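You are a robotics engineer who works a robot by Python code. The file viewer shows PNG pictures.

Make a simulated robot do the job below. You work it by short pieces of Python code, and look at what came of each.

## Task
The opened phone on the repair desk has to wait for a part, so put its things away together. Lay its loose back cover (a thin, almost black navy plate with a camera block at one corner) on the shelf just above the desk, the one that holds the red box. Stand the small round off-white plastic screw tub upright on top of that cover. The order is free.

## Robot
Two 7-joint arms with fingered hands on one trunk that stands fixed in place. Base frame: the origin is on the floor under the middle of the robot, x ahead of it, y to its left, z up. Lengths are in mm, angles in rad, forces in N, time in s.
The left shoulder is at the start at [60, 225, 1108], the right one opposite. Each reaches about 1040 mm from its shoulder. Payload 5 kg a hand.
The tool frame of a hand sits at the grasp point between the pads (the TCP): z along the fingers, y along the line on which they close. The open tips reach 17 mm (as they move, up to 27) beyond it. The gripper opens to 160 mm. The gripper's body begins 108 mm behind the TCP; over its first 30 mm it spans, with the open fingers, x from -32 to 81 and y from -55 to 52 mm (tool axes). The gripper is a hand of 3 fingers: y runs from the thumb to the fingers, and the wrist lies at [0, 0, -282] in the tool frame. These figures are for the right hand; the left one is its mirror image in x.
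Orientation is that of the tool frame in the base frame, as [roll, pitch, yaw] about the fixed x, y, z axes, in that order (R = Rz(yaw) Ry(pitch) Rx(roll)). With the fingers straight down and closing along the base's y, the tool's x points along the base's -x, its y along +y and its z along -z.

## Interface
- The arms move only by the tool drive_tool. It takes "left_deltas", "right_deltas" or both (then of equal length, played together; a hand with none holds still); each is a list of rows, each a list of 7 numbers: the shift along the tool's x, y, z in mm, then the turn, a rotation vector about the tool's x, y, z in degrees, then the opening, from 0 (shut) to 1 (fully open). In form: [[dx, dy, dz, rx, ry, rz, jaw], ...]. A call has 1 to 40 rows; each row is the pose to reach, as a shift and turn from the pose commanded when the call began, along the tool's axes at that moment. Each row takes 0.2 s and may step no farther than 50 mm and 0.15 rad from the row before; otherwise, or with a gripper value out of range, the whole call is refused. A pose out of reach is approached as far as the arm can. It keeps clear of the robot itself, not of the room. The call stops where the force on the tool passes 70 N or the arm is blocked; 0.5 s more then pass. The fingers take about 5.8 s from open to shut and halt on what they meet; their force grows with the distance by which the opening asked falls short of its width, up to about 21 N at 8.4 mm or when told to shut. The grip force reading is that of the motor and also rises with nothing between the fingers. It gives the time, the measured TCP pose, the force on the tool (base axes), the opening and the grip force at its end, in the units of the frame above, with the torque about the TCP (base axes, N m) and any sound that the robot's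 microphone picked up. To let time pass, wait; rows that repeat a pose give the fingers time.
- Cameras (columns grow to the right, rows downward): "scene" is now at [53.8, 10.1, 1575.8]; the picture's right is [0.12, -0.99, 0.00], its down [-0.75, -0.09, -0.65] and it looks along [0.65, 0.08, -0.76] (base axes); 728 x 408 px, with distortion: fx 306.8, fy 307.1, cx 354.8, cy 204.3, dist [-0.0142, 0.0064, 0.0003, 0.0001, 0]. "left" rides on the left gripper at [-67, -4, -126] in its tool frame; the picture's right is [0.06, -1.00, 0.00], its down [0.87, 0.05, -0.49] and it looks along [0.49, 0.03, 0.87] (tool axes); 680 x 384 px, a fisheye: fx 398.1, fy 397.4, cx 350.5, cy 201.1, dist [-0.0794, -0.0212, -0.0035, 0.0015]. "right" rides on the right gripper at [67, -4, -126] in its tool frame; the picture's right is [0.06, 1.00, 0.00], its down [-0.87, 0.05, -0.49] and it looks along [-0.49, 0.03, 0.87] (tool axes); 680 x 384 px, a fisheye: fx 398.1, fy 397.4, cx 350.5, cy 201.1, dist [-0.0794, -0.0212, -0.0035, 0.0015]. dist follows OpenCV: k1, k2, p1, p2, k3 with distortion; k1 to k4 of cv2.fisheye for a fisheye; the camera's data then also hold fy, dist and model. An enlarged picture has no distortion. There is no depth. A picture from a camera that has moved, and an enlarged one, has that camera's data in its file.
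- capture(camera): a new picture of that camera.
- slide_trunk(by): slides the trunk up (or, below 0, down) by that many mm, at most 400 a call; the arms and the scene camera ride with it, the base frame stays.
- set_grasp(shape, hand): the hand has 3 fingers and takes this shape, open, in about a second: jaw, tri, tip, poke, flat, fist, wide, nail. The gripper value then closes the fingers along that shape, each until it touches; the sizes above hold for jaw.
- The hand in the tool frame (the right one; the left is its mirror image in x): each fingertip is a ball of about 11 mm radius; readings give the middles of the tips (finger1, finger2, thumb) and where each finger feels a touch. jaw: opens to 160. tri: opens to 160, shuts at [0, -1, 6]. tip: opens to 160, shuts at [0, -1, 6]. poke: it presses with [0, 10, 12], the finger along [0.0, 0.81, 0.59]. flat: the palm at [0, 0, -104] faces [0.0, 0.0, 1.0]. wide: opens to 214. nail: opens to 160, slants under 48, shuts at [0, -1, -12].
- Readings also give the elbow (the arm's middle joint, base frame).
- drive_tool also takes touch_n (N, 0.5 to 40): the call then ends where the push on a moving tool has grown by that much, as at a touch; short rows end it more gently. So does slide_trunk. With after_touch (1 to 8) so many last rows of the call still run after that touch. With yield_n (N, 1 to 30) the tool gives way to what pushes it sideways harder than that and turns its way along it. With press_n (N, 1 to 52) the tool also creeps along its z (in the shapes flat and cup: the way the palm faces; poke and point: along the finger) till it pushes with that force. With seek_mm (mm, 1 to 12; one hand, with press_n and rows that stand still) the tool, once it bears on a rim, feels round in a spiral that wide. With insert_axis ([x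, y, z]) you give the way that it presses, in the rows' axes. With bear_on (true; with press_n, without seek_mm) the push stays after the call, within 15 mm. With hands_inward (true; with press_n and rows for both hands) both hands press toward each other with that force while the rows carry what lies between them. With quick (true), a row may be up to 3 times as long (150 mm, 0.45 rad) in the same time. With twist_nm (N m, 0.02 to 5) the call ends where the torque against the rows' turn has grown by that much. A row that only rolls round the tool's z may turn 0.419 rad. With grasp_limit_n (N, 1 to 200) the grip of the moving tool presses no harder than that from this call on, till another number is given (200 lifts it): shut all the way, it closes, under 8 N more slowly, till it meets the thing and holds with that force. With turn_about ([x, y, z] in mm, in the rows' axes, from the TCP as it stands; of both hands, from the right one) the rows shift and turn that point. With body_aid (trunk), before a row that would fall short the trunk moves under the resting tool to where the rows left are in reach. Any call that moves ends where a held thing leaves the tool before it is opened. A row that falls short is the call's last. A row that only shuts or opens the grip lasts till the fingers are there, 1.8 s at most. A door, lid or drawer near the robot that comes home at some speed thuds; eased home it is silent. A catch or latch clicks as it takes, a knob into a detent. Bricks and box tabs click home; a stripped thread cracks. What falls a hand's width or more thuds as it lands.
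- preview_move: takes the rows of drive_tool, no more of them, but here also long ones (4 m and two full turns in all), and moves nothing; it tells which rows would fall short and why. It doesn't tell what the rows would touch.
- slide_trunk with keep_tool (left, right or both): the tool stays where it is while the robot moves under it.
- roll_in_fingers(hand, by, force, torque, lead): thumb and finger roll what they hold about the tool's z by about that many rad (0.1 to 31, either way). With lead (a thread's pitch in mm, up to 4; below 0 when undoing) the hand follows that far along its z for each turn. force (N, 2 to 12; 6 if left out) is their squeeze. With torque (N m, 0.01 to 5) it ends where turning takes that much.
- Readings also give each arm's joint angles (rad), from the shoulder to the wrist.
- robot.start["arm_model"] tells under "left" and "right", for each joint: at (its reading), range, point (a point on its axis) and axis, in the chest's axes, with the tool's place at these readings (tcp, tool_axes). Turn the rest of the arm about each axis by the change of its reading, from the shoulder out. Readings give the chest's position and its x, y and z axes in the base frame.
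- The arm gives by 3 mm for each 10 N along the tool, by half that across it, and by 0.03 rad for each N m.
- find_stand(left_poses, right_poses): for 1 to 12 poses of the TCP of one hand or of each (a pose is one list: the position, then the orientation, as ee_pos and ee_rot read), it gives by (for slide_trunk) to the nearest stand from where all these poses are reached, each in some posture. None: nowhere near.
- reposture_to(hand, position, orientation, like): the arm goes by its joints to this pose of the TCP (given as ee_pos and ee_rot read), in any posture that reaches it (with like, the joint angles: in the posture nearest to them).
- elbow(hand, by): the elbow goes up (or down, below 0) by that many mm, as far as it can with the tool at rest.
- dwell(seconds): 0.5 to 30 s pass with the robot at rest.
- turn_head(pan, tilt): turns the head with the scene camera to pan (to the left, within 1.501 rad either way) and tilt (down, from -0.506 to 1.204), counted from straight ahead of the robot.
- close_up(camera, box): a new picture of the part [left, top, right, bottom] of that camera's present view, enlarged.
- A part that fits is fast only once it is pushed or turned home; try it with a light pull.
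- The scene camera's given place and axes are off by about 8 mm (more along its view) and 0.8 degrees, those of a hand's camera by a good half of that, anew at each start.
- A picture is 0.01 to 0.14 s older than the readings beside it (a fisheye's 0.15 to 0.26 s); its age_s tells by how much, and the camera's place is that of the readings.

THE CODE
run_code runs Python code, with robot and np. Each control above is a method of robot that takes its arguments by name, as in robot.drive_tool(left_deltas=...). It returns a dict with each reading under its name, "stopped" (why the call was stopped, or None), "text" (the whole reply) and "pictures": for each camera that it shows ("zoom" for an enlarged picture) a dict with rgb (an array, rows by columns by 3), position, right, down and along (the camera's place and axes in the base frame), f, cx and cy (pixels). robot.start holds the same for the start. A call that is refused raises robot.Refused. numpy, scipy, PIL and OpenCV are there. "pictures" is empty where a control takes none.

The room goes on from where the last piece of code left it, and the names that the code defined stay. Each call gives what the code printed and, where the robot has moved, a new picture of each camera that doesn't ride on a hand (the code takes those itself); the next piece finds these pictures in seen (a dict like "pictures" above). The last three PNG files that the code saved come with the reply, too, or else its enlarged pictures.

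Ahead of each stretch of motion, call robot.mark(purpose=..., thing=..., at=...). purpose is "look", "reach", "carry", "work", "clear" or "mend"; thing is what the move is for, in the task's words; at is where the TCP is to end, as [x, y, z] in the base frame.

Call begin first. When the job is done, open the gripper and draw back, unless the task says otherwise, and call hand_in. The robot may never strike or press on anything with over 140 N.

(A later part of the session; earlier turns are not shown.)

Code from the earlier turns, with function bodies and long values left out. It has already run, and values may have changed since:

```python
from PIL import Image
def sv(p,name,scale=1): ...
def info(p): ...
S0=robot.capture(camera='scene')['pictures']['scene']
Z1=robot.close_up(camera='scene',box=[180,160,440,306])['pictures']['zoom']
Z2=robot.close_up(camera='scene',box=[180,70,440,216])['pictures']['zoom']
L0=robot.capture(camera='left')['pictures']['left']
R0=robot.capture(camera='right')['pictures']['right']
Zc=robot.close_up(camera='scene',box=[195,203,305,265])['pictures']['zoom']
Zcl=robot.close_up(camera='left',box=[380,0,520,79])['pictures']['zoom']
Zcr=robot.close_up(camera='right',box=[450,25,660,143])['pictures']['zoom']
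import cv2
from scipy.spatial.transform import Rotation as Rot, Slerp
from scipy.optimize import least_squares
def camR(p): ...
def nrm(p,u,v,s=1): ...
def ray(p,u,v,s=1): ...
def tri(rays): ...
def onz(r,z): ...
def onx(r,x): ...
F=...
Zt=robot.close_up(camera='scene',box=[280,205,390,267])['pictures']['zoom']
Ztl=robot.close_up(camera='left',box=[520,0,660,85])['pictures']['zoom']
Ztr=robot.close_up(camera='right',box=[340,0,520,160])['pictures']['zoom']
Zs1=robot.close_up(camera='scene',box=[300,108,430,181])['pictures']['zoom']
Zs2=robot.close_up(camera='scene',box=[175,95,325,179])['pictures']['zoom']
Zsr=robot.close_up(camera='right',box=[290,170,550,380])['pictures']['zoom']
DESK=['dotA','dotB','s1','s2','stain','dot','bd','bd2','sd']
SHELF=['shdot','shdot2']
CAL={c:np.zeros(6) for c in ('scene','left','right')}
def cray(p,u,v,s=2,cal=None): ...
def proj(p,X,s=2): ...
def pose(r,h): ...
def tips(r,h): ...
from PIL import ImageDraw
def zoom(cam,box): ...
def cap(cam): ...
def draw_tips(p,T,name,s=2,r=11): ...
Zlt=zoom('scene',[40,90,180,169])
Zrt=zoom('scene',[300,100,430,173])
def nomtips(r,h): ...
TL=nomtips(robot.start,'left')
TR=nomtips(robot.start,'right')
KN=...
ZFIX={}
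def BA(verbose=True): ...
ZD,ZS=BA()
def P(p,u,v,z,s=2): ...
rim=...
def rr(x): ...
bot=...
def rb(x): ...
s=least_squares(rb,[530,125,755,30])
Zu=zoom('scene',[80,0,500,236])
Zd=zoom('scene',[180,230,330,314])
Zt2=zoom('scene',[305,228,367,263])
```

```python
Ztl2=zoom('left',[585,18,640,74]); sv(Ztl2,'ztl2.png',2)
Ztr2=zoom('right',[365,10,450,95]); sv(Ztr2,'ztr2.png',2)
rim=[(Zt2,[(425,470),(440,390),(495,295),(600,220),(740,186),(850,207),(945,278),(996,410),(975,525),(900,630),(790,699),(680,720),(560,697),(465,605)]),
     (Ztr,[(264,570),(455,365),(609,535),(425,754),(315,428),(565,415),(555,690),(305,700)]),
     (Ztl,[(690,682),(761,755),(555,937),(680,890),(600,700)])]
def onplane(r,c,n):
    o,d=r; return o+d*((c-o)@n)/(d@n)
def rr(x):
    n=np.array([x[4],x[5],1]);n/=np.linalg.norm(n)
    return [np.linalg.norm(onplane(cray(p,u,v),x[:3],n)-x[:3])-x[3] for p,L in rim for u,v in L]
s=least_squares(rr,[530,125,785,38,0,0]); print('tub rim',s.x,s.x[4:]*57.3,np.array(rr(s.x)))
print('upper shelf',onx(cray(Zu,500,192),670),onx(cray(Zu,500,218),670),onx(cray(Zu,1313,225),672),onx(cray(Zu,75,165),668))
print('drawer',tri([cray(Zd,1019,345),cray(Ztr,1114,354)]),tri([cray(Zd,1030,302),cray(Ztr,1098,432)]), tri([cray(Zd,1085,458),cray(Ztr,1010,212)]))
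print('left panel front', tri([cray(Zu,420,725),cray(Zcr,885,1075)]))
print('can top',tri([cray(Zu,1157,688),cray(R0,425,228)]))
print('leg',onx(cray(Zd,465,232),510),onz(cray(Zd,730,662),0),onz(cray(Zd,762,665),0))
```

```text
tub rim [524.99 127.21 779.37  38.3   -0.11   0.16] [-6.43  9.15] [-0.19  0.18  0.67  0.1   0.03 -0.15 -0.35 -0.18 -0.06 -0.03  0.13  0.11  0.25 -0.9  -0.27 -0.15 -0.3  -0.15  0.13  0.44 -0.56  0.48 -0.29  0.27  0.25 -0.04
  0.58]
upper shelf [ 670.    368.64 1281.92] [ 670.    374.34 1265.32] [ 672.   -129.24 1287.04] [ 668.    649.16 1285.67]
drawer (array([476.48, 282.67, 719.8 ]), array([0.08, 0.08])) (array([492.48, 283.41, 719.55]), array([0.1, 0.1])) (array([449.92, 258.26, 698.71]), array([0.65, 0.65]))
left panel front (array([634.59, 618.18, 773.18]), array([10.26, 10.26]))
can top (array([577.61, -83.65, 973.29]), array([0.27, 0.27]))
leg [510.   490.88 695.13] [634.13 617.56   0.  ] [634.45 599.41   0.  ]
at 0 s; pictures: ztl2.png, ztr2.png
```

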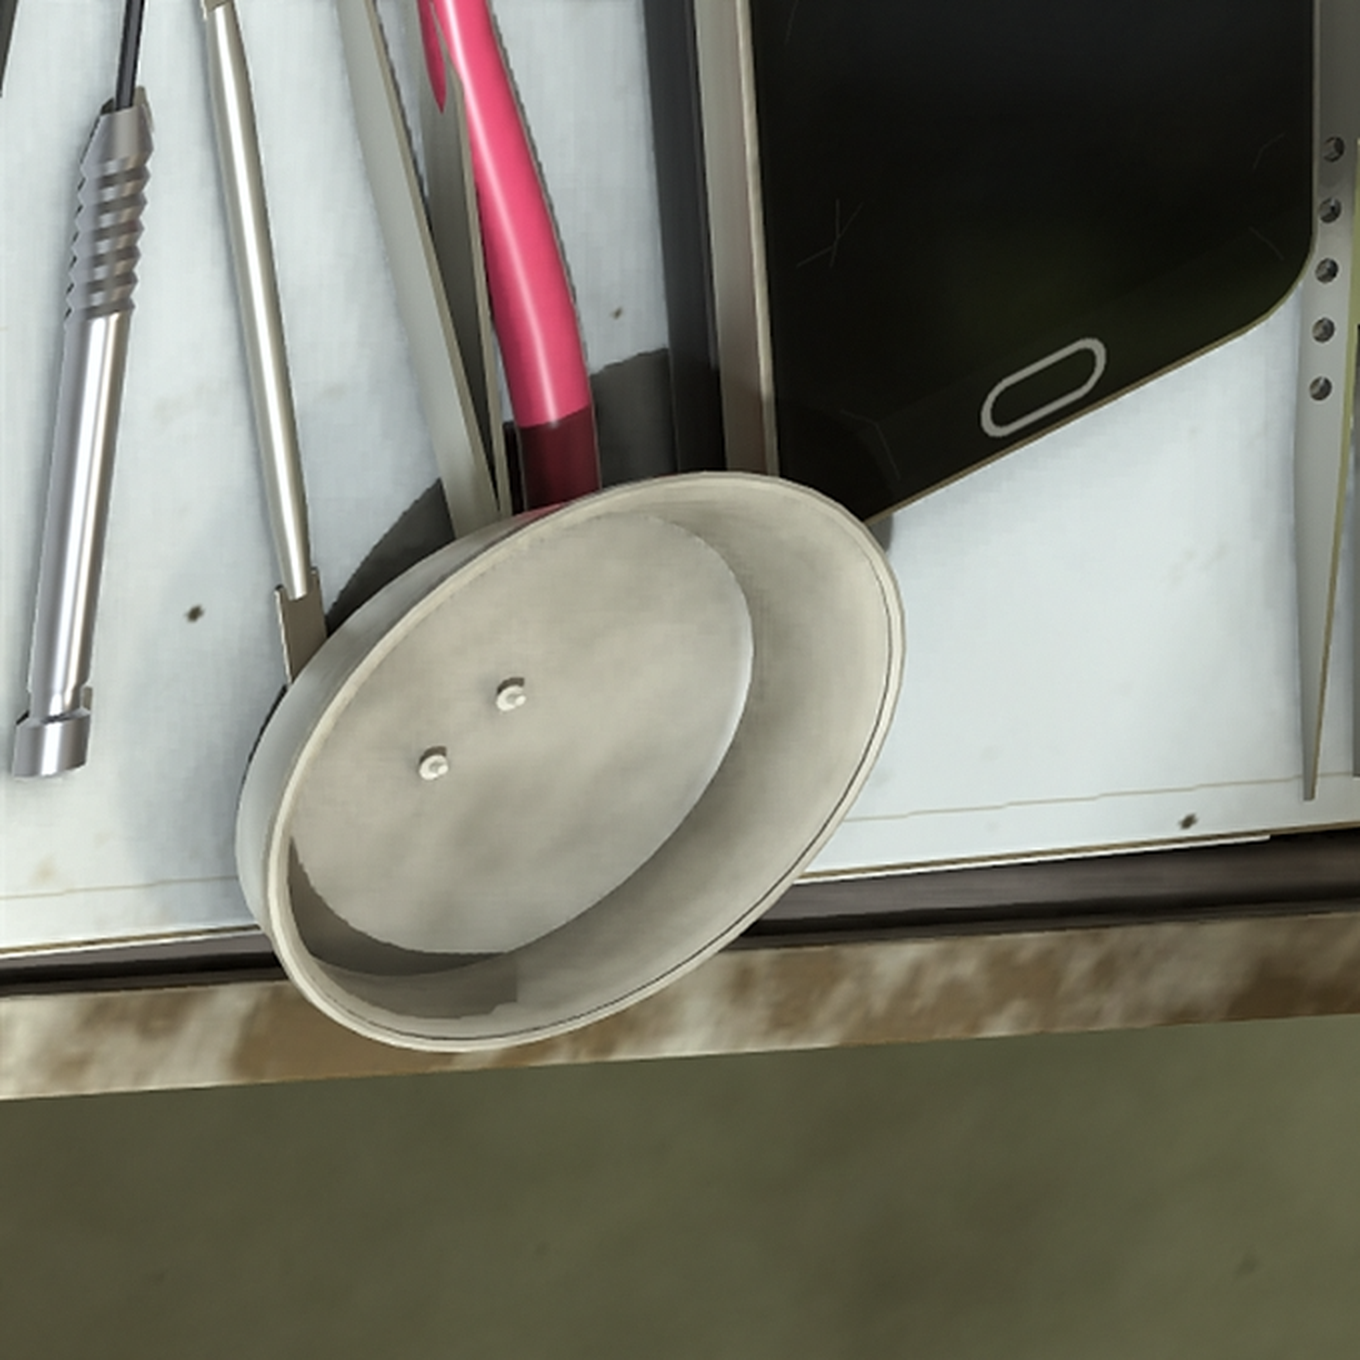

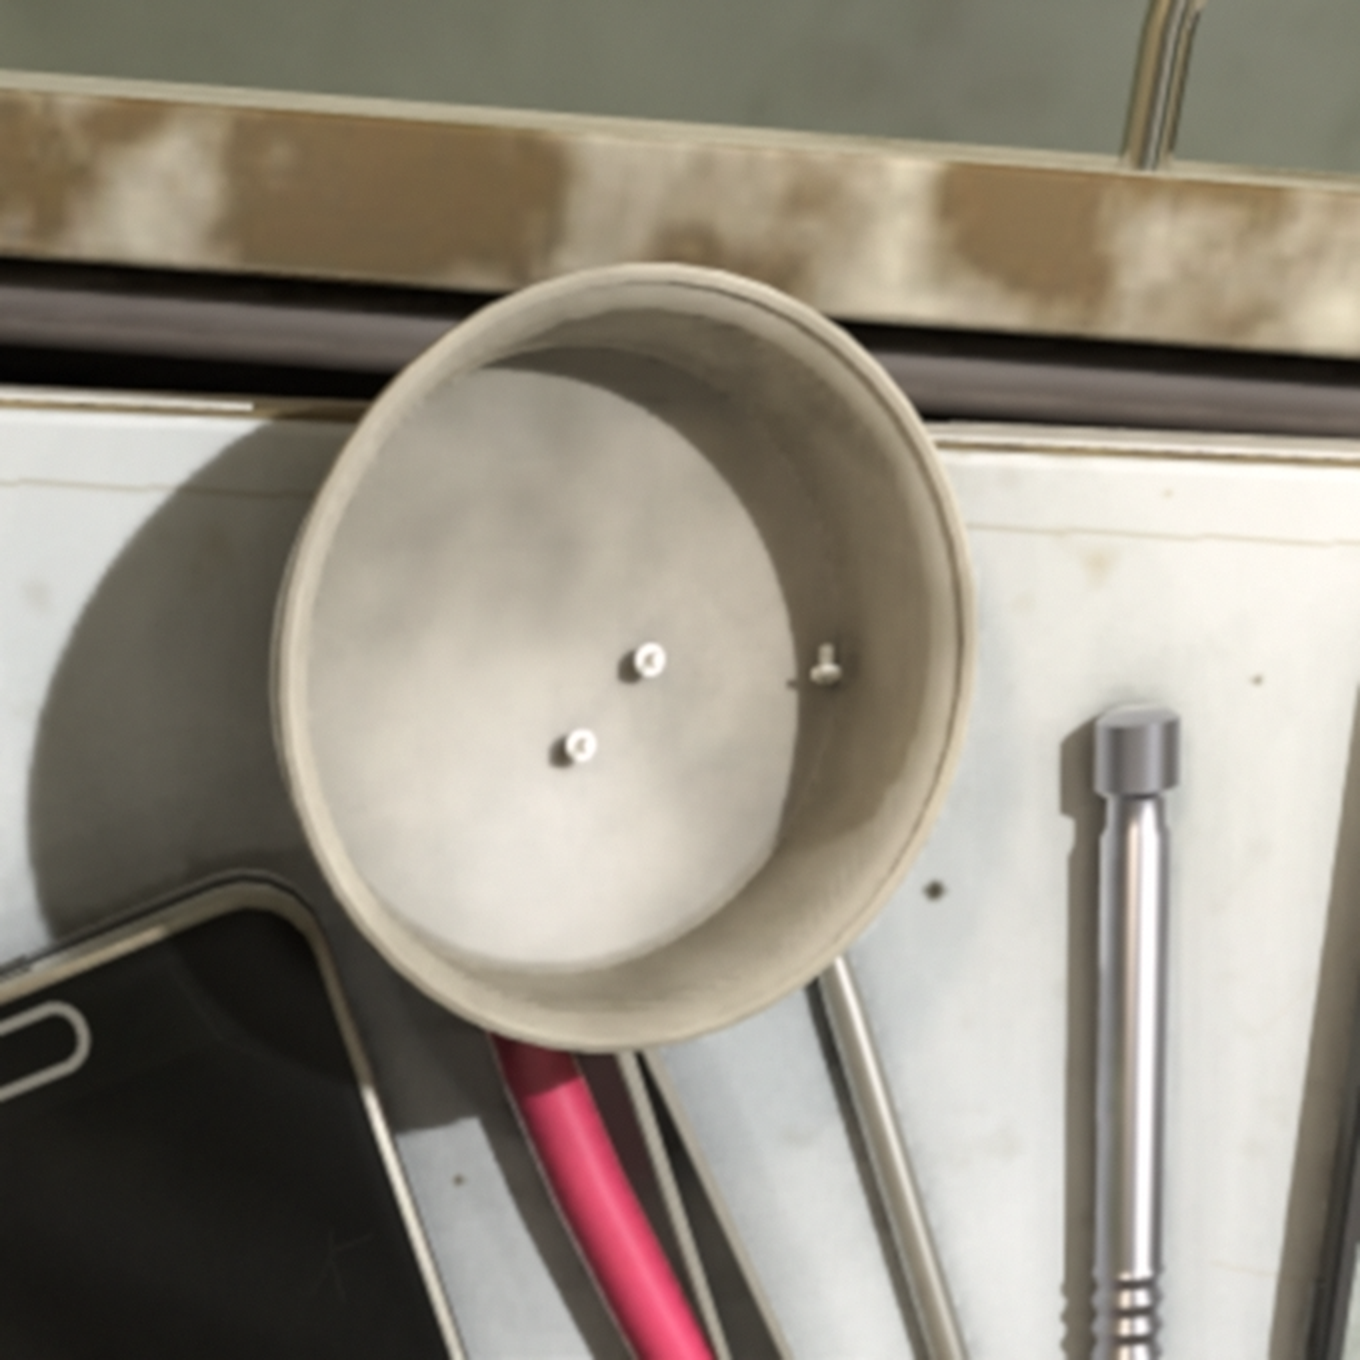

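```python
TUBfit=s.x.copy(); TN=np.array([s.x[4],s.x[5],1]);TN/=np.linalg.norm(TN); TC=s.x[:3].copy()
# tub bottom outline -> height, radius
ob=[(Zt2,[(620,730),(720,754),(830,735),(920,675),(980,570)]),(Ztl2,[(236,850),(250,770),(290,685),(245,900)])]
def rb(x):
    c=TC-TN*x[0]; return [np.linalg.norm(onplane(cray(p,u,v),c,TN)-c)-x[1] for p,L in ob for u,v in L]
s2=least_squares(rb,[25,35]); print('tub h,r',s2.x,np.array(rb(s2.x)))
print('phone stack corner',tri([cray(Zt2,1202,259),cray(Ztl2,1043,388)]),P(Ztr2,250,878,766),P(Ztr2,315,925,766),P(Ztr2,0,975,766))
AM=robot.start['arm_model']; CH=np.array(robot.start['chest position'])
def fk(h,q,ch=None):
    m=AM[h]; R=np.eye(3); t=np.zeros(3); pts=[]
    for i in range(7):
        a=np.array(m['axis'][i]);p=np.array(m['point'][i]); pts.append(R@p+t)
        Ri=Rot.from_rotvec(a/np.linalg.norm(a)*(q[i]-m['at'][i])).as_matrix()
        t=R@(p-Ri@p)+t; R=R@Ri
    c=CH if ch is None else ch
    return R@np.array(m['tcp'])+t+c, R@np.array(m['tool_axes']).T, np.array(pts)+c
def ik(h,p,R,q0,ch=None,w=2.):
    lo,hi=np.array(AM[h]['range']).T
    def f(q):
        pp,RR,_=fk(h,q,ch); return np.concatenate([pp-p,300*Rot.from_matrix(RR@R.T).as_rotvec(),w*(q-q0)])
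    r=least_squares(f,np.clip(q0,lo+.011,hi-.011),bounds=(lo+.01,hi-.01)); return r.x,np.linalg.norm(r.fun[:6])
def Rlevel(yaw,pitch=0):
    # fingers on top, thumb below, pointing at yaw; pitch>0 = down
    return Rot.from_euler('ZY',[yaw,pitch],degrees=True).as_matrix()@np.array([[0,0,1],[1,0,0],[0,1,0.]])
qL=np.array(robot.start['left_joint angles']); qR=np.array(robot.start['right_joint angles'])
def follow(h,q,W,n=8,show=4):
    for (p0,R0_),(p1,R1) in zip(W[:-1],W[1:]):
        sl=Slerp([0,1],Rot.from_matrix([R0_,R1]))
        for i in range(1,n+1):
            t=i/n; p=np.array(p0)*(1-t)+np.array(p1)*t
            q,e=ik(h,p,sl(t).as_matrix(),q)
            if i%show==0 or e>2: pts=fk(h,q)[2]; print(np.round(p),q,'err %.1f'%e,'elbow',np.round(pts[3]),'wrist',np.round(pts[5]))
    return q
pL,RL=pose(robot.start,'left'); pR,RR_=pose(robot.start,'right')
q=follow('left',qL,[(pL,RL),([430,410,752],Rlevel(0)),([476,410,750],Rlevel(0)),([480,440,1000],Rlevel(-30)),([652,420,975],Rlevel(-60))])
```

```text
tub h,r [24.28 32.47] [-0.14 -0.07  0.44  0.61  0.15 -0.22 -0.61 -0.24  0.09]
phone stack corner (array([570.4 ,  67.49, 765.17]), array([0., 0.])) [550.44  91.17 766.  ] [554.81  98.82 766.  ] [562.46  64.72 766.  ]
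[460. 488. 972.] [ 1.86  0.14  1.33  2.56 -2.85  0.58  2.67] err 15.7 elbow [  78.  429. 1456.] wrist [ 286.  406. 1169.]
[453. 469. 917.] [ 1.97  1.47  1.66  2.56 -2.85  1.28  1.04] err 56.3 elbow [ -59.  599. 1021.] wrist [ 257.  443. 1070.]
[445. 449. 862.] [ 2.24  2.05  1.53  2.56 -2.85  0.98  0.37] err 45.2 elbow [-130.  445.  830.] wrist [201. 436. 957.]
[438. 430. 807.] [ 2.24  1.95  1.31  2.41 -2.85  0.53  0.39] err 69.0 elbow [-139.  463.  852.] wrist [214. 441. 888.]
[430. 410. 752.] [ 2.24  1.75  0.82  2.21 -1.66 -0.56 -0.57] err 0.1 elbow [-160.  495.  907.] wrist [148. 410. 752.]
[453. 410. 751.] [ 2.2   1.79  0.86  2.19 -1.6  -0.52 -0.65] err 0.0 elbow [-145.  495.  891.] wrist [171. 410. 751.]
[476. 410. 750.] [ 2.16  1.83  0.9   2.16 -1.53 -0.48 -0.73] err 0.0 elbow [-127.  495.  876.] wrist [194. 410. 750.]
[478. 425. 875.] [ 2.07  1.39  1.05  2.28 -1.72 -0.49 -0.16] err 0.0 elbow [ -99.  587. 1034.] wrist [206. 498. 875.]
[ 480.  440. 1000.] [ 2.    0.93  1.15  2.21 -1.93 -0.83  0.62] err 0.0 elbow [ -47.  598. 1215.] wrist [ 236.  581. 1000.]
[566. 430. 988.] [ 1.62  0.97  1.    1.83 -2.11 -1.04  1.  ] err 0.0 elbow [  74.  619. 1190.] wrist [367. 629. 987.]
[652. 420. 975.] [ 1.27  1.11  0.9   1.33 -2.23 -1.4   1.42] err 0.0 elbow [ 201.  601. 1136.] wrist [511. 664. 975.]
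at 0 s; pictures: none, as the robot has not moved
```

```python
rng=np.random.default_rng(0)
def allik(h,p,R,n=60,ch=None):
    lo,hi=np.array(AM[h]['range']).T; out=[]
    for i in range(n):
        q,e=ik(h,np.array(p,float),R,rng.uniform(lo,hi),ch,w=0.05)
        if e<1 and all(np.abs(q-o).max()>0.3 for o in out): out.append(q)
    return out
def margin(h,q):
    lo,hi=np.array(AM[h]['range']).T; return min((q-lo).min(),(hi-q).min())
Fl=np.diag([-1,-1,1.])
for nm,R in (('thumb under',Rlevel(0)),('thumb top',Rlevel(0)@Fl)):
    print(nm)
    for q in sorted(allik('left',[450,410,750],R),key=lambda q:np.linalg.norm(q-qL)):
        print(q,'d %.2f m %.2f'%(np.linalg.norm(q-qL),margin('left',q)),np.round(fk('left',q)[2][3]))
```

```text
thumb under
[ 0.95  1.33 -0.25  2.19  1.02  2.56  1.56] d 2.77 m 0.30 [ 285.  555. 1053.]
[1.24 1.29 0.02 2.19 1.21 2.04 1.78] d 2.97 m 0.38 [ 188.  602. 1049.]
[1.47 1.32 0.22 2.19 1.27 1.71 1.88] d 3.16 m 0.38 [ 109.  617. 1033.]
[1.72 1.41 0.45 2.19 1.32 1.35 1.97] d 3.42 m 0.38 [  16.  611. 1001.]
[ 1.93  1.53  0.63  2.19 -1.27 -1.02 -0.55] d 3.91 m 0.32 [-60. 580. 963.]
[ 2.24  1.82  0.88  2.19 -1.67 -0.46 -0.63] d 3.93 m 0.01 [-154.  480.  883.]
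[ 1.47  1.32  0.22  2.19 -0.82 -1.71 -0.22] d 4.09 m 0.38 [ 109.  617. 1033.]
[2.24 1.82 0.88 2.19 1.23 0.46 2.28] d 4.19 m 0.01 [-154.  480.  883.]
[ 1.23  1.29  0.01  2.19 -0.55 -2.06  0.02] d 4.30 m 0.38 [ 192.  601. 1049.]
[ 0.97  1.32 -0.22  2.19 -0.12 -2.51  0.43] d 4.70 m 0.36 [ 277.  560. 1053.]
[ 0.85  1.35 -0.33  2.19  0.23 -2.82  0.77] d 5.06 m 0.04 [ 314.  533. 1050.]
thumb top
[ 1.08  1.3  -0.13  2.19  1.13  2.3  -1.46] d 3.28 m 0.38 [ 242.  580. 1053.]
[ 0.91  1.33 -0.28  2.19  0.97  2.65 -1.63] d 3.34 m 0.22 [ 296.  547. 1052.]
[ 1.62  1.36  0.36  2.19  1.3   1.5  -1.21] d 3.46 m 0.38 [  55.  617. 1016.]
[ 2.24  1.82  0.88  2.19 -1.67 -0.46  2.51] d 4.25 m 0.01 [-154.  480.  883.]
[ 1.99  1.57  0.68  2.19 -1.32 -0.93  2.57] d 4.26 m 0.27 [-79. 568. 950.]
[ 1.4   1.31  0.16  2.19 -0.74 -1.82  2.99] d 4.78 m 0.01 [ 136.  614. 1039.]
[ 1.14  1.3  -0.08  2.19 -0.41 -2.21 -2.99] d 5.64 m 0.01 [ 225.  588. 1052.]
[ 0.96  1.32 -0.24  2.19 -0.09 -2.53 -2.69] d 5.71 m 0.32 [ 281.  557. 1053.]
[ 0.85  1.36 -0.34  2.19  0.27 -2.85 -2.34] d 5.84 m 0.01 [ 316.  531. 1050.]
at 0 s; pictures: none, as the robot has not moved
```

```python
qg,e=ik('left',np.array([425,405,752.]),Rlevel(0),np.array([1.47,1.32,0.22,2.19,1.27,1.71,1.88]))
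print(qg,e)
for t in np.linspace(0,1,11):
    p,R,pts=fk('left',qL+(qg-qL)*t); print(np.round(p),'z',R[:,2],'y',R[:,1],'elb',np.round(pts[3]),'wr',np.round(pts[5]))
def rows_from(p0,R0_,poses,jaws):
    if np.isscalar(jaws): jaws=[jaws]*len(poses)
    return [[*map(float,R0_.T@(np.array(p)-p0)),*map(float,Rot.from_matrix(R0_.T@R).as_rotvec(degrees=True)),float(j)] for (p,R),j in zip(poses,jaws)]
def lin(a,b,n):
    sl=Slerp([0,1],Rot.from_matrix([a[1],b[1]]))
    return [(np.array(a[0],float)*(1-t)+np.array(b[0],float)*t,sl(t).as_matrix()) for t in np.linspace(0,1,n+1)[1:]]
path=[fk('left',qL+(qg-qL)*t)[:2] for t in np.linspace(0,1,21)[1:]]
r=robot.preview_move(left_deltas=rows_from(pL,RL,path,0.4)); print(r['text']); print(r.keys())
path2=path+lin(path[-1],([476,405,750],Rlevel(0)),2)+lin(([476,405,750],Rlevel(0)),([480,440,1000],Rlevel(-30)),7)+lin(([480,440,1000],Rlevel(-30)),([652,420,975],Rlevel(-65)),7)
r=robot.preview_move(left_deltas=rows_from(pL,RL,path2,0.4)); print(r['text'])
```

```text
[1.52 1.32 0.2  2.22 1.21 1.72 1.85] 0.001693794319813365
[ 492.  565. 1194.] z [ 0.  0. -1.] y [0. 1. 0.] elb [ 178.  398. 1453.] wr [ 491.  565. 1475.]
[ 489.  518. 1100.] z [-0.09 -0.27 -0.96] y [-0.19  0.95 -0.25] elb [ 210.  422. 1427.] wr [ 516.  594. 1370.]
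[ 477.  468. 1025.] z [-0.14 -0.53 -0.84] y [-0.43  0.79 -0.43] elb [ 234.  450. 1395.] wr [ 516.  618. 1260.]
[464. 421. 971.] z [-0.11 -0.76 -0.64] y [-0.68  0.53 -0.51] elb [ 248.  481. 1357.] wr [ 495.  635. 1152.]
[457. 383. 935.] z [ 0.01 -0.91 -0.41] y [-0.87  0.2  -0.44] elb [ 252.  513. 1315.] wr [ 455.  639. 1052.]
[457. 358. 910.] z [ 0.19 -0.96 -0.18] y [-0.96 -0.14 -0.25] elb [ 246.  544. 1269.] wr [403. 629. 962.]
[461. 349. 890.] z [ 0.42 -0.91  0.01] y [-0.91 -0.41  0.05] elb [ 230.  572. 1221.] wr [344. 605. 886.]
[465. 356. 866.] z [ 0.64 -0.75  0.14] y [-0.73 -0.56  0.39] elb [ 205.  595. 1172.] wr [284. 568. 827.]
[463. 373. 836.] z [ 0.84 -0.52  0.18] y [-0.48 -0.52  0.7 ] elb [ 171.  612. 1124.] wr [228. 519. 785.]
[450. 392. 797.] z [ 0.96 -0.25  0.13] y [-0.21 -0.32  0.92] elb [ 131.  620. 1076.] wr [180. 463. 760.]
[425. 405. 752.] z [ 1. -0. -0.] y [0. 0. 1.] elb [  87.  619. 1030.] wr [143. 405. 752.]
left hand would fall short: row 16, 17, 18, 19, 20 (row 16: joint 4 at its end (1 is at the shoulder); short by 7.0 mm and 2.269 rad; another posture of the arm reaches the last pose; with body_aid the robot looks for a place from which the rows are in reach)
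left fingertips at the last pose, as now bent (base frame): [[432.0, 390.0, 843.0], [432.0, 420.0, 843.0], [431.0, 405.0, 660.0]]
dict_keys(['stopped', 'text', 'left hand would fall short', 'left fingertips at the last pose, as now bent (base frame)', 'pictures'])
left hand would fall short: row 16, 17, 18, 19, 20, 21, 22, 23, 24, 25, 26, 27, 28, 29, 30, 31, 32, 33, 34, 35, 36 (row 16: joint 4 at its end (1 is at the shoulder); short by 7.0 mm and 2.269 rad; another posture of the arm reaches the last pose; with body_aid the robot looks for a place from which the rows are in reach)
left fingertips at the last pose, as now bent (base frame): [[642.0, 408.0, 1066.0], [669.0, 421.0, 1066.0], [655.0, 416.0, 883.0]]
at 0 s; pictures: scene
```

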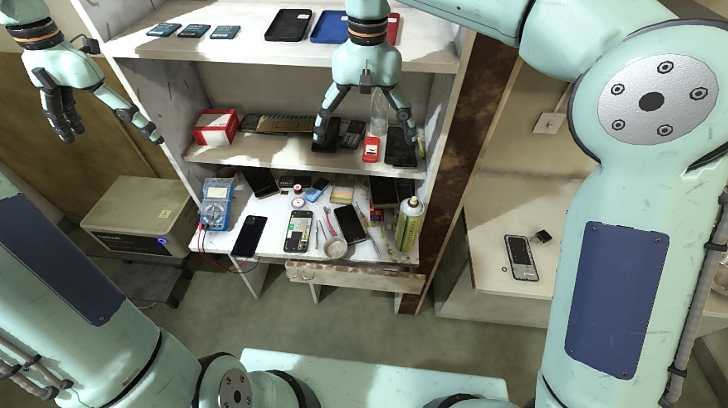

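```python
def pv(h,p0,R0_,poses):
    r=robot.preview_move(**{h+'_deltas':rows_from(p0,R0_,poses,0.4)}); return r['text'].split('\n')[0][:420]
print(pv('left',pL,RL,path[:15]))
print(pv('left',pL,RL,path[:16]))
for nm,ps in {'direct':lin((pL,RL),([440,405,752],Rlevel(0)),20),
 'viaA':lin((pL,RL),([440,420,860],Rlevel(-50,20)),14)+lin(([440,420,860],Rlevel(-50,20)),([440,405,752],Rlevel(0)),10),
 'viaB':path[:12]+lin(path[11],([450,405,752],Rlevel(0)),12),
 'viaC':path[:8]+lin(path[7],([450,405,752],Rlevel(0)),16),
 'viaD':lin((pL,RL),([430,480,830],RL),8)+lin(([430,480,830],RL),([450,405,752],Rlevel(0)),16),
 'top':lin((pL,RL),([440,405,752],Rlevel(0)@Fl),20)}.items():
    print(nm,pv('left',pL,RL,ps))
def eul(R): return [float(x) for x in Rot.from_matrix(R).as_euler('xyz')]
print(robot.find_stand(left_poses=[[440,405,752]+eul(Rlevel(0)),[476,405,750]+eul(Rlevel(0)),[652,420,975]+eul(Rlevel(-65))])['text'])
```

```text
every row is in reach
left hand would fall short: row 16 (row 16: joint 4 at its end (1 is at the shoulder); short by 7.0 mm and 2.269 rad; another posture of the arm reaches the last pose; with body_aid the robot looks for a place from which the rows are in reach)
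direct left hand would fall short: row 10, 11, 12, 13, 14, 15, 16, 17, 18, 19, 20 (row 10: joint 4, 5 at its end (1 is at the shoulder); short by 13.0 mm and 0.052 rad; another posture of the arm reaches the last pose; with body_aid the robot looks for a place from which the rows are in reach)
viaA left hand would fall short: row 22, 23, 24 (row 22: joint 1, 7 at its end (1 is at the shoulder); short by 5.0 mm and 0.052 rad; another posture of the arm reaches the last pose; with body_aid the robot looks for a place from which the rows are in reach)
viaB left hand would fall short: row 17, 18, 19, 20, 21, 22, 23, 24 (row 17: joint 4 at its end (1 is at the shoulder); short by 5.0 mm and 2.461 rad; another posture of the arm reaches the last pose; with body_aid the robot looks for a place from which the rows are in reach)
viaC left hand would fall short: row 18, 19, 20, 21, 22, 23, 24 (row 18: joint 4 at its end (1 is at the shoulder); short by 5.0 mm and 2.409 rad; another posture of the arm reaches the last pose; with body_aid the robot looks for a place from which the rows are in reach)
viaD left hand would fall short: row 14, 15, 16, 17, 18, 19, 20, 21, 22, 23, 24 (row 14: joint 4 at its end (1 is at the shoulder); short by 3.0 mm and 0.052 rad; another posture of the arm reaches the last pose; with body_aid the robot looks for a place from which the rows are in reach)
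top every row is in reach
by: -100.0
at 0 s; pictures: scene
```

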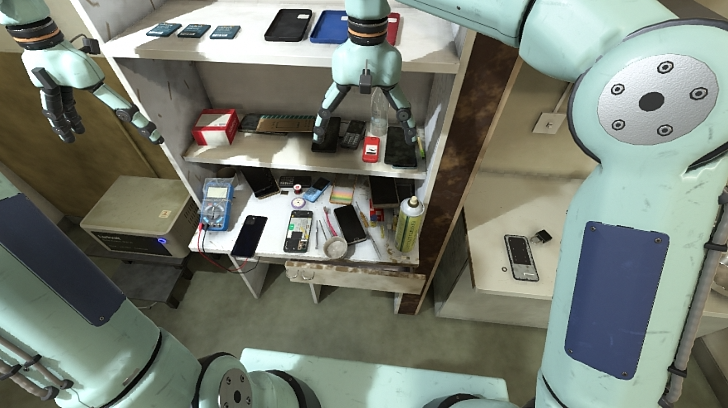

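```python
def Rtop(yaw,pitch=0): return Rlevel(yaw,pitch)@Fl
W=[(pL,RL),([430,401,753],Rtop(1)),([476,401,752],Rtop(1)),([470,405,800],Rtop(-3)),([500,425,1000],Rtop(-40)),([640,420,990],Rtop(-58)),([640,420,973],Rtop(-58)),([605,385,962],Rtop(-35)),([675,410,962],Rtop(-30))]
q=follow('left',qL,W,n=12,show=3)
ps=lin(W[0],W[1],14)
for a,b,n in zip(W[1:-1],W[2:],[1,2,6,4,1,3,2]): ps+=lin(a,b,n)
print(len(ps),pv('left',pL,RL,ps))
Rdown=np.diag([-1,1,-1.])
def Rlean(yaw,tilt): return Rot.from_euler('ZY',[yaw,-tilt],degrees=True).as_matrix()@Rdown
ax=np.cross([0,0,1],TN); Rt=Rot.from_rotvec(ax/np.linalg.norm(ax)*np.arccos(TN[2])).as_matrix()
Rg=Rt@Rlean(35,30); pg=TC-TN*6-Rg[:,2]*12
WR=[(pR,RR_),(pg+[-15,0,70],Rg),(pg,Rg),(pg+[0,5,60],Rlean(35,30)),([590,260,1025],Rlean(35,30)),([716,335,1020],Rlean(35,30)),([716,335,1004],Rlean(35,30))]
q=follow('right',qR,WR,n=6,show=6)
ps=[]
for a,b in zip(WR[:-1],WR[1:]): ps+=lin(a,b,6)
print(pv('right',pR,RR_,ps))
```

```text
[ 475.  525. 1082.] [ 0.51  0.07 -0.2   1.77 -0.12  1.16  0.71] err 0.0 elbow [ 114.  397. 1469.] wrist [ 380.  593. 1339.]
[460. 484. 973.] [ 0.75  0.16 -0.25  2.2   0.9   0.9   0.  ] err 0.0 elbow [ 127.  429. 1450.] wrist [ 271.  575. 1160.]
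[445. 442. 863.] [ 1.08  0.63 -0.12  2.41  1.39  1.44 -0.92] err 0.0 elbow [ 182.  552. 1309.] wrist [187. 507. 956.]
[430. 401. 753.] [ 1.44  1.32  0.15  2.23  1.21  1.84 -1.36] err 0.0 elbow [ 118.  616. 1031.] wrist [148. 396. 753.]
[442. 401. 753.] [ 1.42  1.32  0.16  2.22  1.24  1.84 -1.35] err 0.0 elbow [ 128.  614. 1032.] wrist [160. 396. 753.]
[453. 401. 752.] [ 1.39  1.32  0.17  2.21  1.27  1.84 -1.34] err 0.0 elbow [ 138.  613. 1032.] wrist [171. 396. 753.]
[464. 401. 752.] [ 1.37  1.32  0.18  2.2   1.3   1.83 -1.34] err 0.0 elbow [ 148.  611. 1033.] wrist [183. 396. 752.]
[476. 401. 752.] [ 1.34  1.32  0.19  2.19  1.33  1.83 -1.33] err 0.0 elbow [ 157.  609. 1035.] wrist [194. 396. 752.]
[474. 402. 764.] [ 1.34  1.28  0.19  2.21  1.33  1.82 -1.31] err 0.0 elbow [ 158.  611. 1049.] wrist [193. 402. 764.]
[473. 403. 776.] [ 1.34  1.25  0.18  2.24  1.32  1.81 -1.29] err 0.0 elbow [ 158.  613. 1064.] wrist [191. 408. 776.]
[472. 404. 788.] [ 1.33  1.21  0.17  2.26  1.31  1.81 -1.27] err 0.0 elbow [ 159.  614. 1080.] wrist [190. 414. 788.]
[470. 405. 800.] [ 1.33  1.17  0.17  2.28  1.31  1.8  -1.25] err 0.0 elbow [ 159.  615. 1095.] wrist [189. 420. 800.]
[478. 410. 850.] [ 1.25  0.97  0.11  2.29  1.24  1.72 -1.  ] err 0.0 elbow [ 174.  605. 1178.] wrist [202. 470. 850.]
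[485. 415. 900.] [ 1.19  0.8   0.06  2.26  1.12  1.67 -0.75] err 0.0 elbow [ 180.  584. 1247.] wrist [223. 518. 900.]
[492. 420. 950.] [ 1.13  0.66  0.03  2.18  0.97  1.67 -0.5 ] err 0.0 elbow [ 180.  560. 1298.] wrist [250. 564. 950.]
[ 500.  425. 1000.] [ 1.08  0.57  0.03  2.06  0.79  1.72 -0.29] err 0.0 elbow [ 178.  539. 1332.] wrist [ 284.  606. 1000.]
[535. 424. 998.] [ 1.02  0.62  0.04  1.93  0.76  1.72 -0.19] err 0.0 elbow [ 201.  540. 1317.] wrist [334. 621. 998.]
[570. 422. 995.] [ 0.96  0.69  0.05  1.78  0.72  1.74 -0.1 ] err 0.0 elbow [ 226.  540. 1298.] wrist [385. 635. 995.]
[605. 421. 992.] [ 0.9   0.76  0.06  1.62  0.66  1.77 -0.  ] err 0.0 elbow [ 252.  538. 1275.] wrist [437. 648. 993.]
[640. 420. 990.] [0.85 0.85 0.07 1.42 0.59 1.83 0.09] err 0.0 elbow [ 279.  534. 1247.] wrist [491. 659. 990.]
[640. 420. 986.] [0.85 0.86 0.07 1.42 0.59 1.83 0.08] err 0.0 elbow [ 280.  535. 1244.] wrist [491. 659. 986.]
[640. 420. 982.] [0.85 0.87 0.07 1.42 0.59 1.83 0.08] err 0.0 elbow [ 281.  535. 1240.] wrist [491. 659. 982.]
[640. 420. 977.] [0.85 0.87 0.07 1.41 0.59 1.82 0.08] err 0.0 elbow [ 282.  536. 1237.] wrist [491. 659. 977.]
[640. 420. 973.] [0.85 0.88 0.07 1.41 0.59 1.82 0.07] err 0.0 elbow [ 282.  537. 1234.] wrist [491. 659. 973.]
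[631. 411. 970.] [0.86 0.82 0.05 1.58 0.73 1.72 0.  ] err 0.0 elbow [ 271.  536. 1255.] wrist [459. 634. 970.]
[622. 402. 968.] [ 0.87  0.77  0.05  1.73  0.87  1.64 -0.09] err 0.0 elbow [ 260.  534. 1272.] wrist [429. 607. 968.]
[614. 394. 965.] [ 0.88  0.74  0.05  1.87  1.01  1.58 -0.19] err 0.0 elbow [ 252.  533. 1285.] wrist [400. 578. 965.]
[605. 385. 962.] [ 0.89  0.71  0.06  2.01  1.15  1.54 -0.31] err 0.0 elbow [ 245.  532. 1293.] wrist [374. 547. 962.]
[622. 391. 962.] [ 0.87  0.72  0.06  1.97  1.19  1.53 -0.29] err 0.0 elbow [ 252.  529. 1290.] wrist [388. 548. 962.]
[640. 398. 962.] [ 0.85  0.74  0.06  1.94  1.23  1.51 -0.27] err 0.0 elbow [ 259.  527. 1287.] wrist [402. 549. 962.]
[658. 404. 962.] [ 0.83  0.75  0.06  1.9   1.27  1.49 -0.24] err 0.0 elbow [ 266.  524. 1283.] wrist [417. 550. 962.]
[675. 410. 962.] [ 0.81  0.77  0.06  1.86  1.31  1.47 -0.22] err 0.0 elbow [ 274.  521. 1279.] wrist [431. 551. 962.]
33 every row is in reach
[505. 124. 854.] [-0.6   0.89  0.18  2.15 -2.09  0.73  0.04] err 0.0 elbow [ 334. -119. 1385.] wrist [ 362.   82. 1093.]
[520. 124. 784.] [-0.54  1.06  0.16  2.08 -2.31  0.78  0.18] err 0.0 elbow [ 373.  -98. 1330.] wrist [ 377.   82. 1023.]
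[520. 129. 844.] [-0.43  0.89  0.23  2.12 -2.16  0.54  0.14] err 0.0 elbow [ 361. -163. 1370.] wrist [ 404.   49. 1088.]
[ 590.  260. 1025.] [-0.51  0.9   0.48  1.52 -1.33  0.91 -0.92] err 0.0 elbow [ 346. -134. 1379.] wrist [ 475.  179. 1269.]
[ 716.  335. 1020.] [-0.61  1.32  0.49  0.67 -1.25  1.21 -1.49] err 0.0 elbow [ 377.  -22. 1254.] wrist [ 601.  254. 1264.]
[ 716.  335. 1004.] [-0.59  1.32  0.49  0.7  -1.25  1.17 -1.45] err 0.0 elbow [ 380.  -25. 1251.] wrist [ 601.  254. 1248.]
every row is in reach
at 0 s; pictures: scene
```

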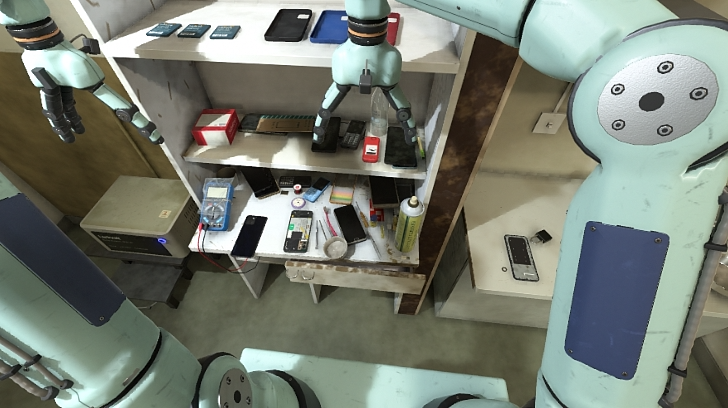

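```python
CMD={'left':(pL.copy(),RL.copy()),'right':(pR.copy(),RR_.copy())}
def ease(n):
    t=np.linspace(0,1,n+1)[1:]; return 0.4*t+0.6*(3*t**2-2*t**3)
def elin(a,b,n):
    sl=Slerp([0,1],Rot.from_matrix([a[1],b[1]]))
    return [(np.array(a[0],float)*(1-t)+np.array(b[0],float)*t,sl(min(t,1)).as_matrix()) for t in ease(n)]
def rep(r,h):
    print('t',r['t'],'stopped',r['stopped'])
    for l in r['text'].split('\n'):
        if not l.startswith(('right' if h=='left' else 'left','t:','chest axes','head')): print('  ',l)
def go(h,poses,jaws,**kw):
    global last
    r=robot.drive_tool(**{h+'_deltas':rows_from(*CMD[h],poses,jaws)},**kw); last=r
    p,R=pose(r,h)
    if r['stopped']: CMD[h]=(p,R)
    else: CMD[h]=(np.array(poses[-1][0],float),poses[-1][1])
    rep(r,h); print('   err',p-poses[-1][0],Rot.from_matrix(R@poses[-1][1].T).as_rotvec(degrees=True))
    return r
goal=(np.array([438,401,753.]),Rtop(1))
ps=elin(CMD['left'],goal,22)
print(pv('left',*CMD['left'],ps))
robot.mark(purpose='reach',thing='back cover',at=[476,401,752])
r=go('left',ps,list(np.linspace(1,0.25,23)[1:]))
L1=cap('left'); sv(L1,'l1.png',2); r1=r
```

```text
every row is in reach
t 4.9 stopped None
   left_ee_pos: [438.6, 400.7, 753.4]
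   left_ee_rot: [-1.568, -0.002, -1.556]
   left_wrist_force: [0.6, 0.2, 0.3]
   left_moment: [-0.01, 0.0, -0.02]
   left_grip_width: 41.8
   left_finger_force: 6.5
   left_shape: jaw
   left_fingertips: [[-14.9, 29.6, 5.8], [14.7, 29.4, 5.9], [0.7, -32.7, 4.6]]
   left_joint angles: [1.405, 1.318, 0.143, 2.225, 1.227, 1.864, -1.361]
   left_elbow: [130.4, 613.7, 1034.3]
   left joints allow a turn about the tool's z of: [1.745, -4.712]
   trunk travel left (down, up): [-496.0, 94.0]
   chest position: [0.4, -0.6, 1108.3]
   err [ 0.6 -0.3  0.4] [-0.11 -0.16 -0.15]
at 5 s; pictures: scene, l1.png
```

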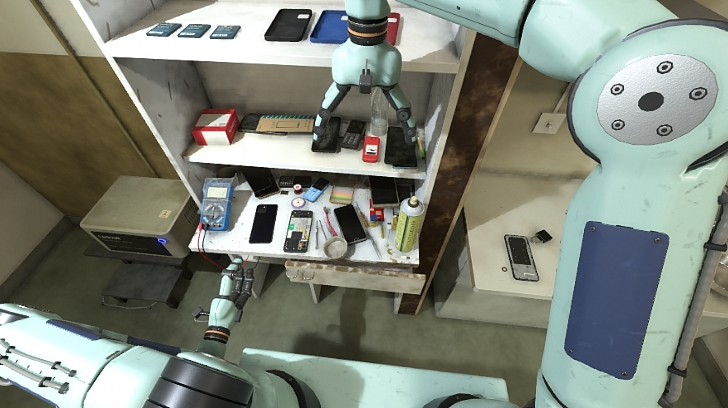

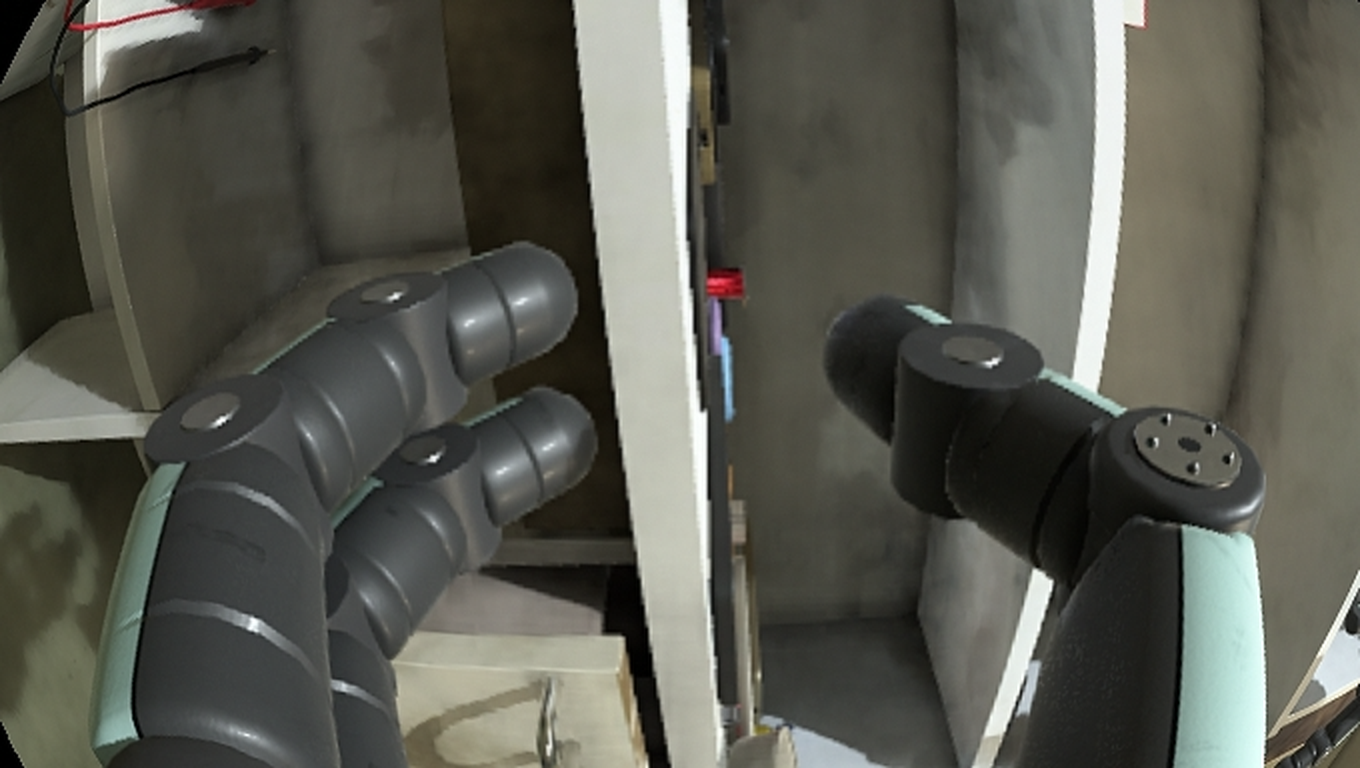

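```python
Zc2=zoom('scene',[205,195,335,268]); sv(Zc2,'zc2.png',2)
Z3=zoom('scene',[180,160,440,306]); sv(Z3,'z3.png',2)
Zl=zoom('left',[270,0,420,200]); sv(Zl,'zl.png',2)
for (p,R),j in list(zip(ps,np.linspace(1,0.25,23)[1:]))[12:]:
    w=80*j+11; print(np.round(p+np.array([[15,w,16],[-15,w,16],[0,-w,16]])@R.T).tolist())
```

```text
[[446.0, 476.0, 864.0], [461.0, 500.0, 873.0], [488.0, 431.0, 957.0]]
[[447.0, 461.0, 840.0], [460.0, 486.0, 849.0], [484.0, 427.0, 934.0]]
[[448.0, 446.0, 817.0], [459.0, 473.0, 825.0], [480.0, 424.0, 911.0]]
[[450.0, 433.0, 797.0], [458.0, 461.0, 804.0], [475.0, 420.0, 888.0]]
[[451.0, 422.0, 779.0], [457.0, 451.0, 784.0], [470.0, 417.0, 867.0]]
[[452.0, 412.0, 762.0], [457.0, 441.0, 766.0], [466.0, 413.0, 846.0]]
[[453.0, 403.0, 748.0], [456.0, 433.0, 751.0], [462.0, 410.0, 827.0]]
[[454.0, 396.0, 737.0], [455.0, 426.0, 739.0], [459.0, 406.0, 810.0]]
[[454.0, 390.0, 728.0], [454.0, 420.0, 729.0], [456.0, 404.0, 796.0]]
[[454.0, 386.0, 722.0], [454.0, 416.0, 722.0], [454.0, 401.0, 784.0]]
at 5 s; pictures: zc2.png, z3.png, zl.png
```

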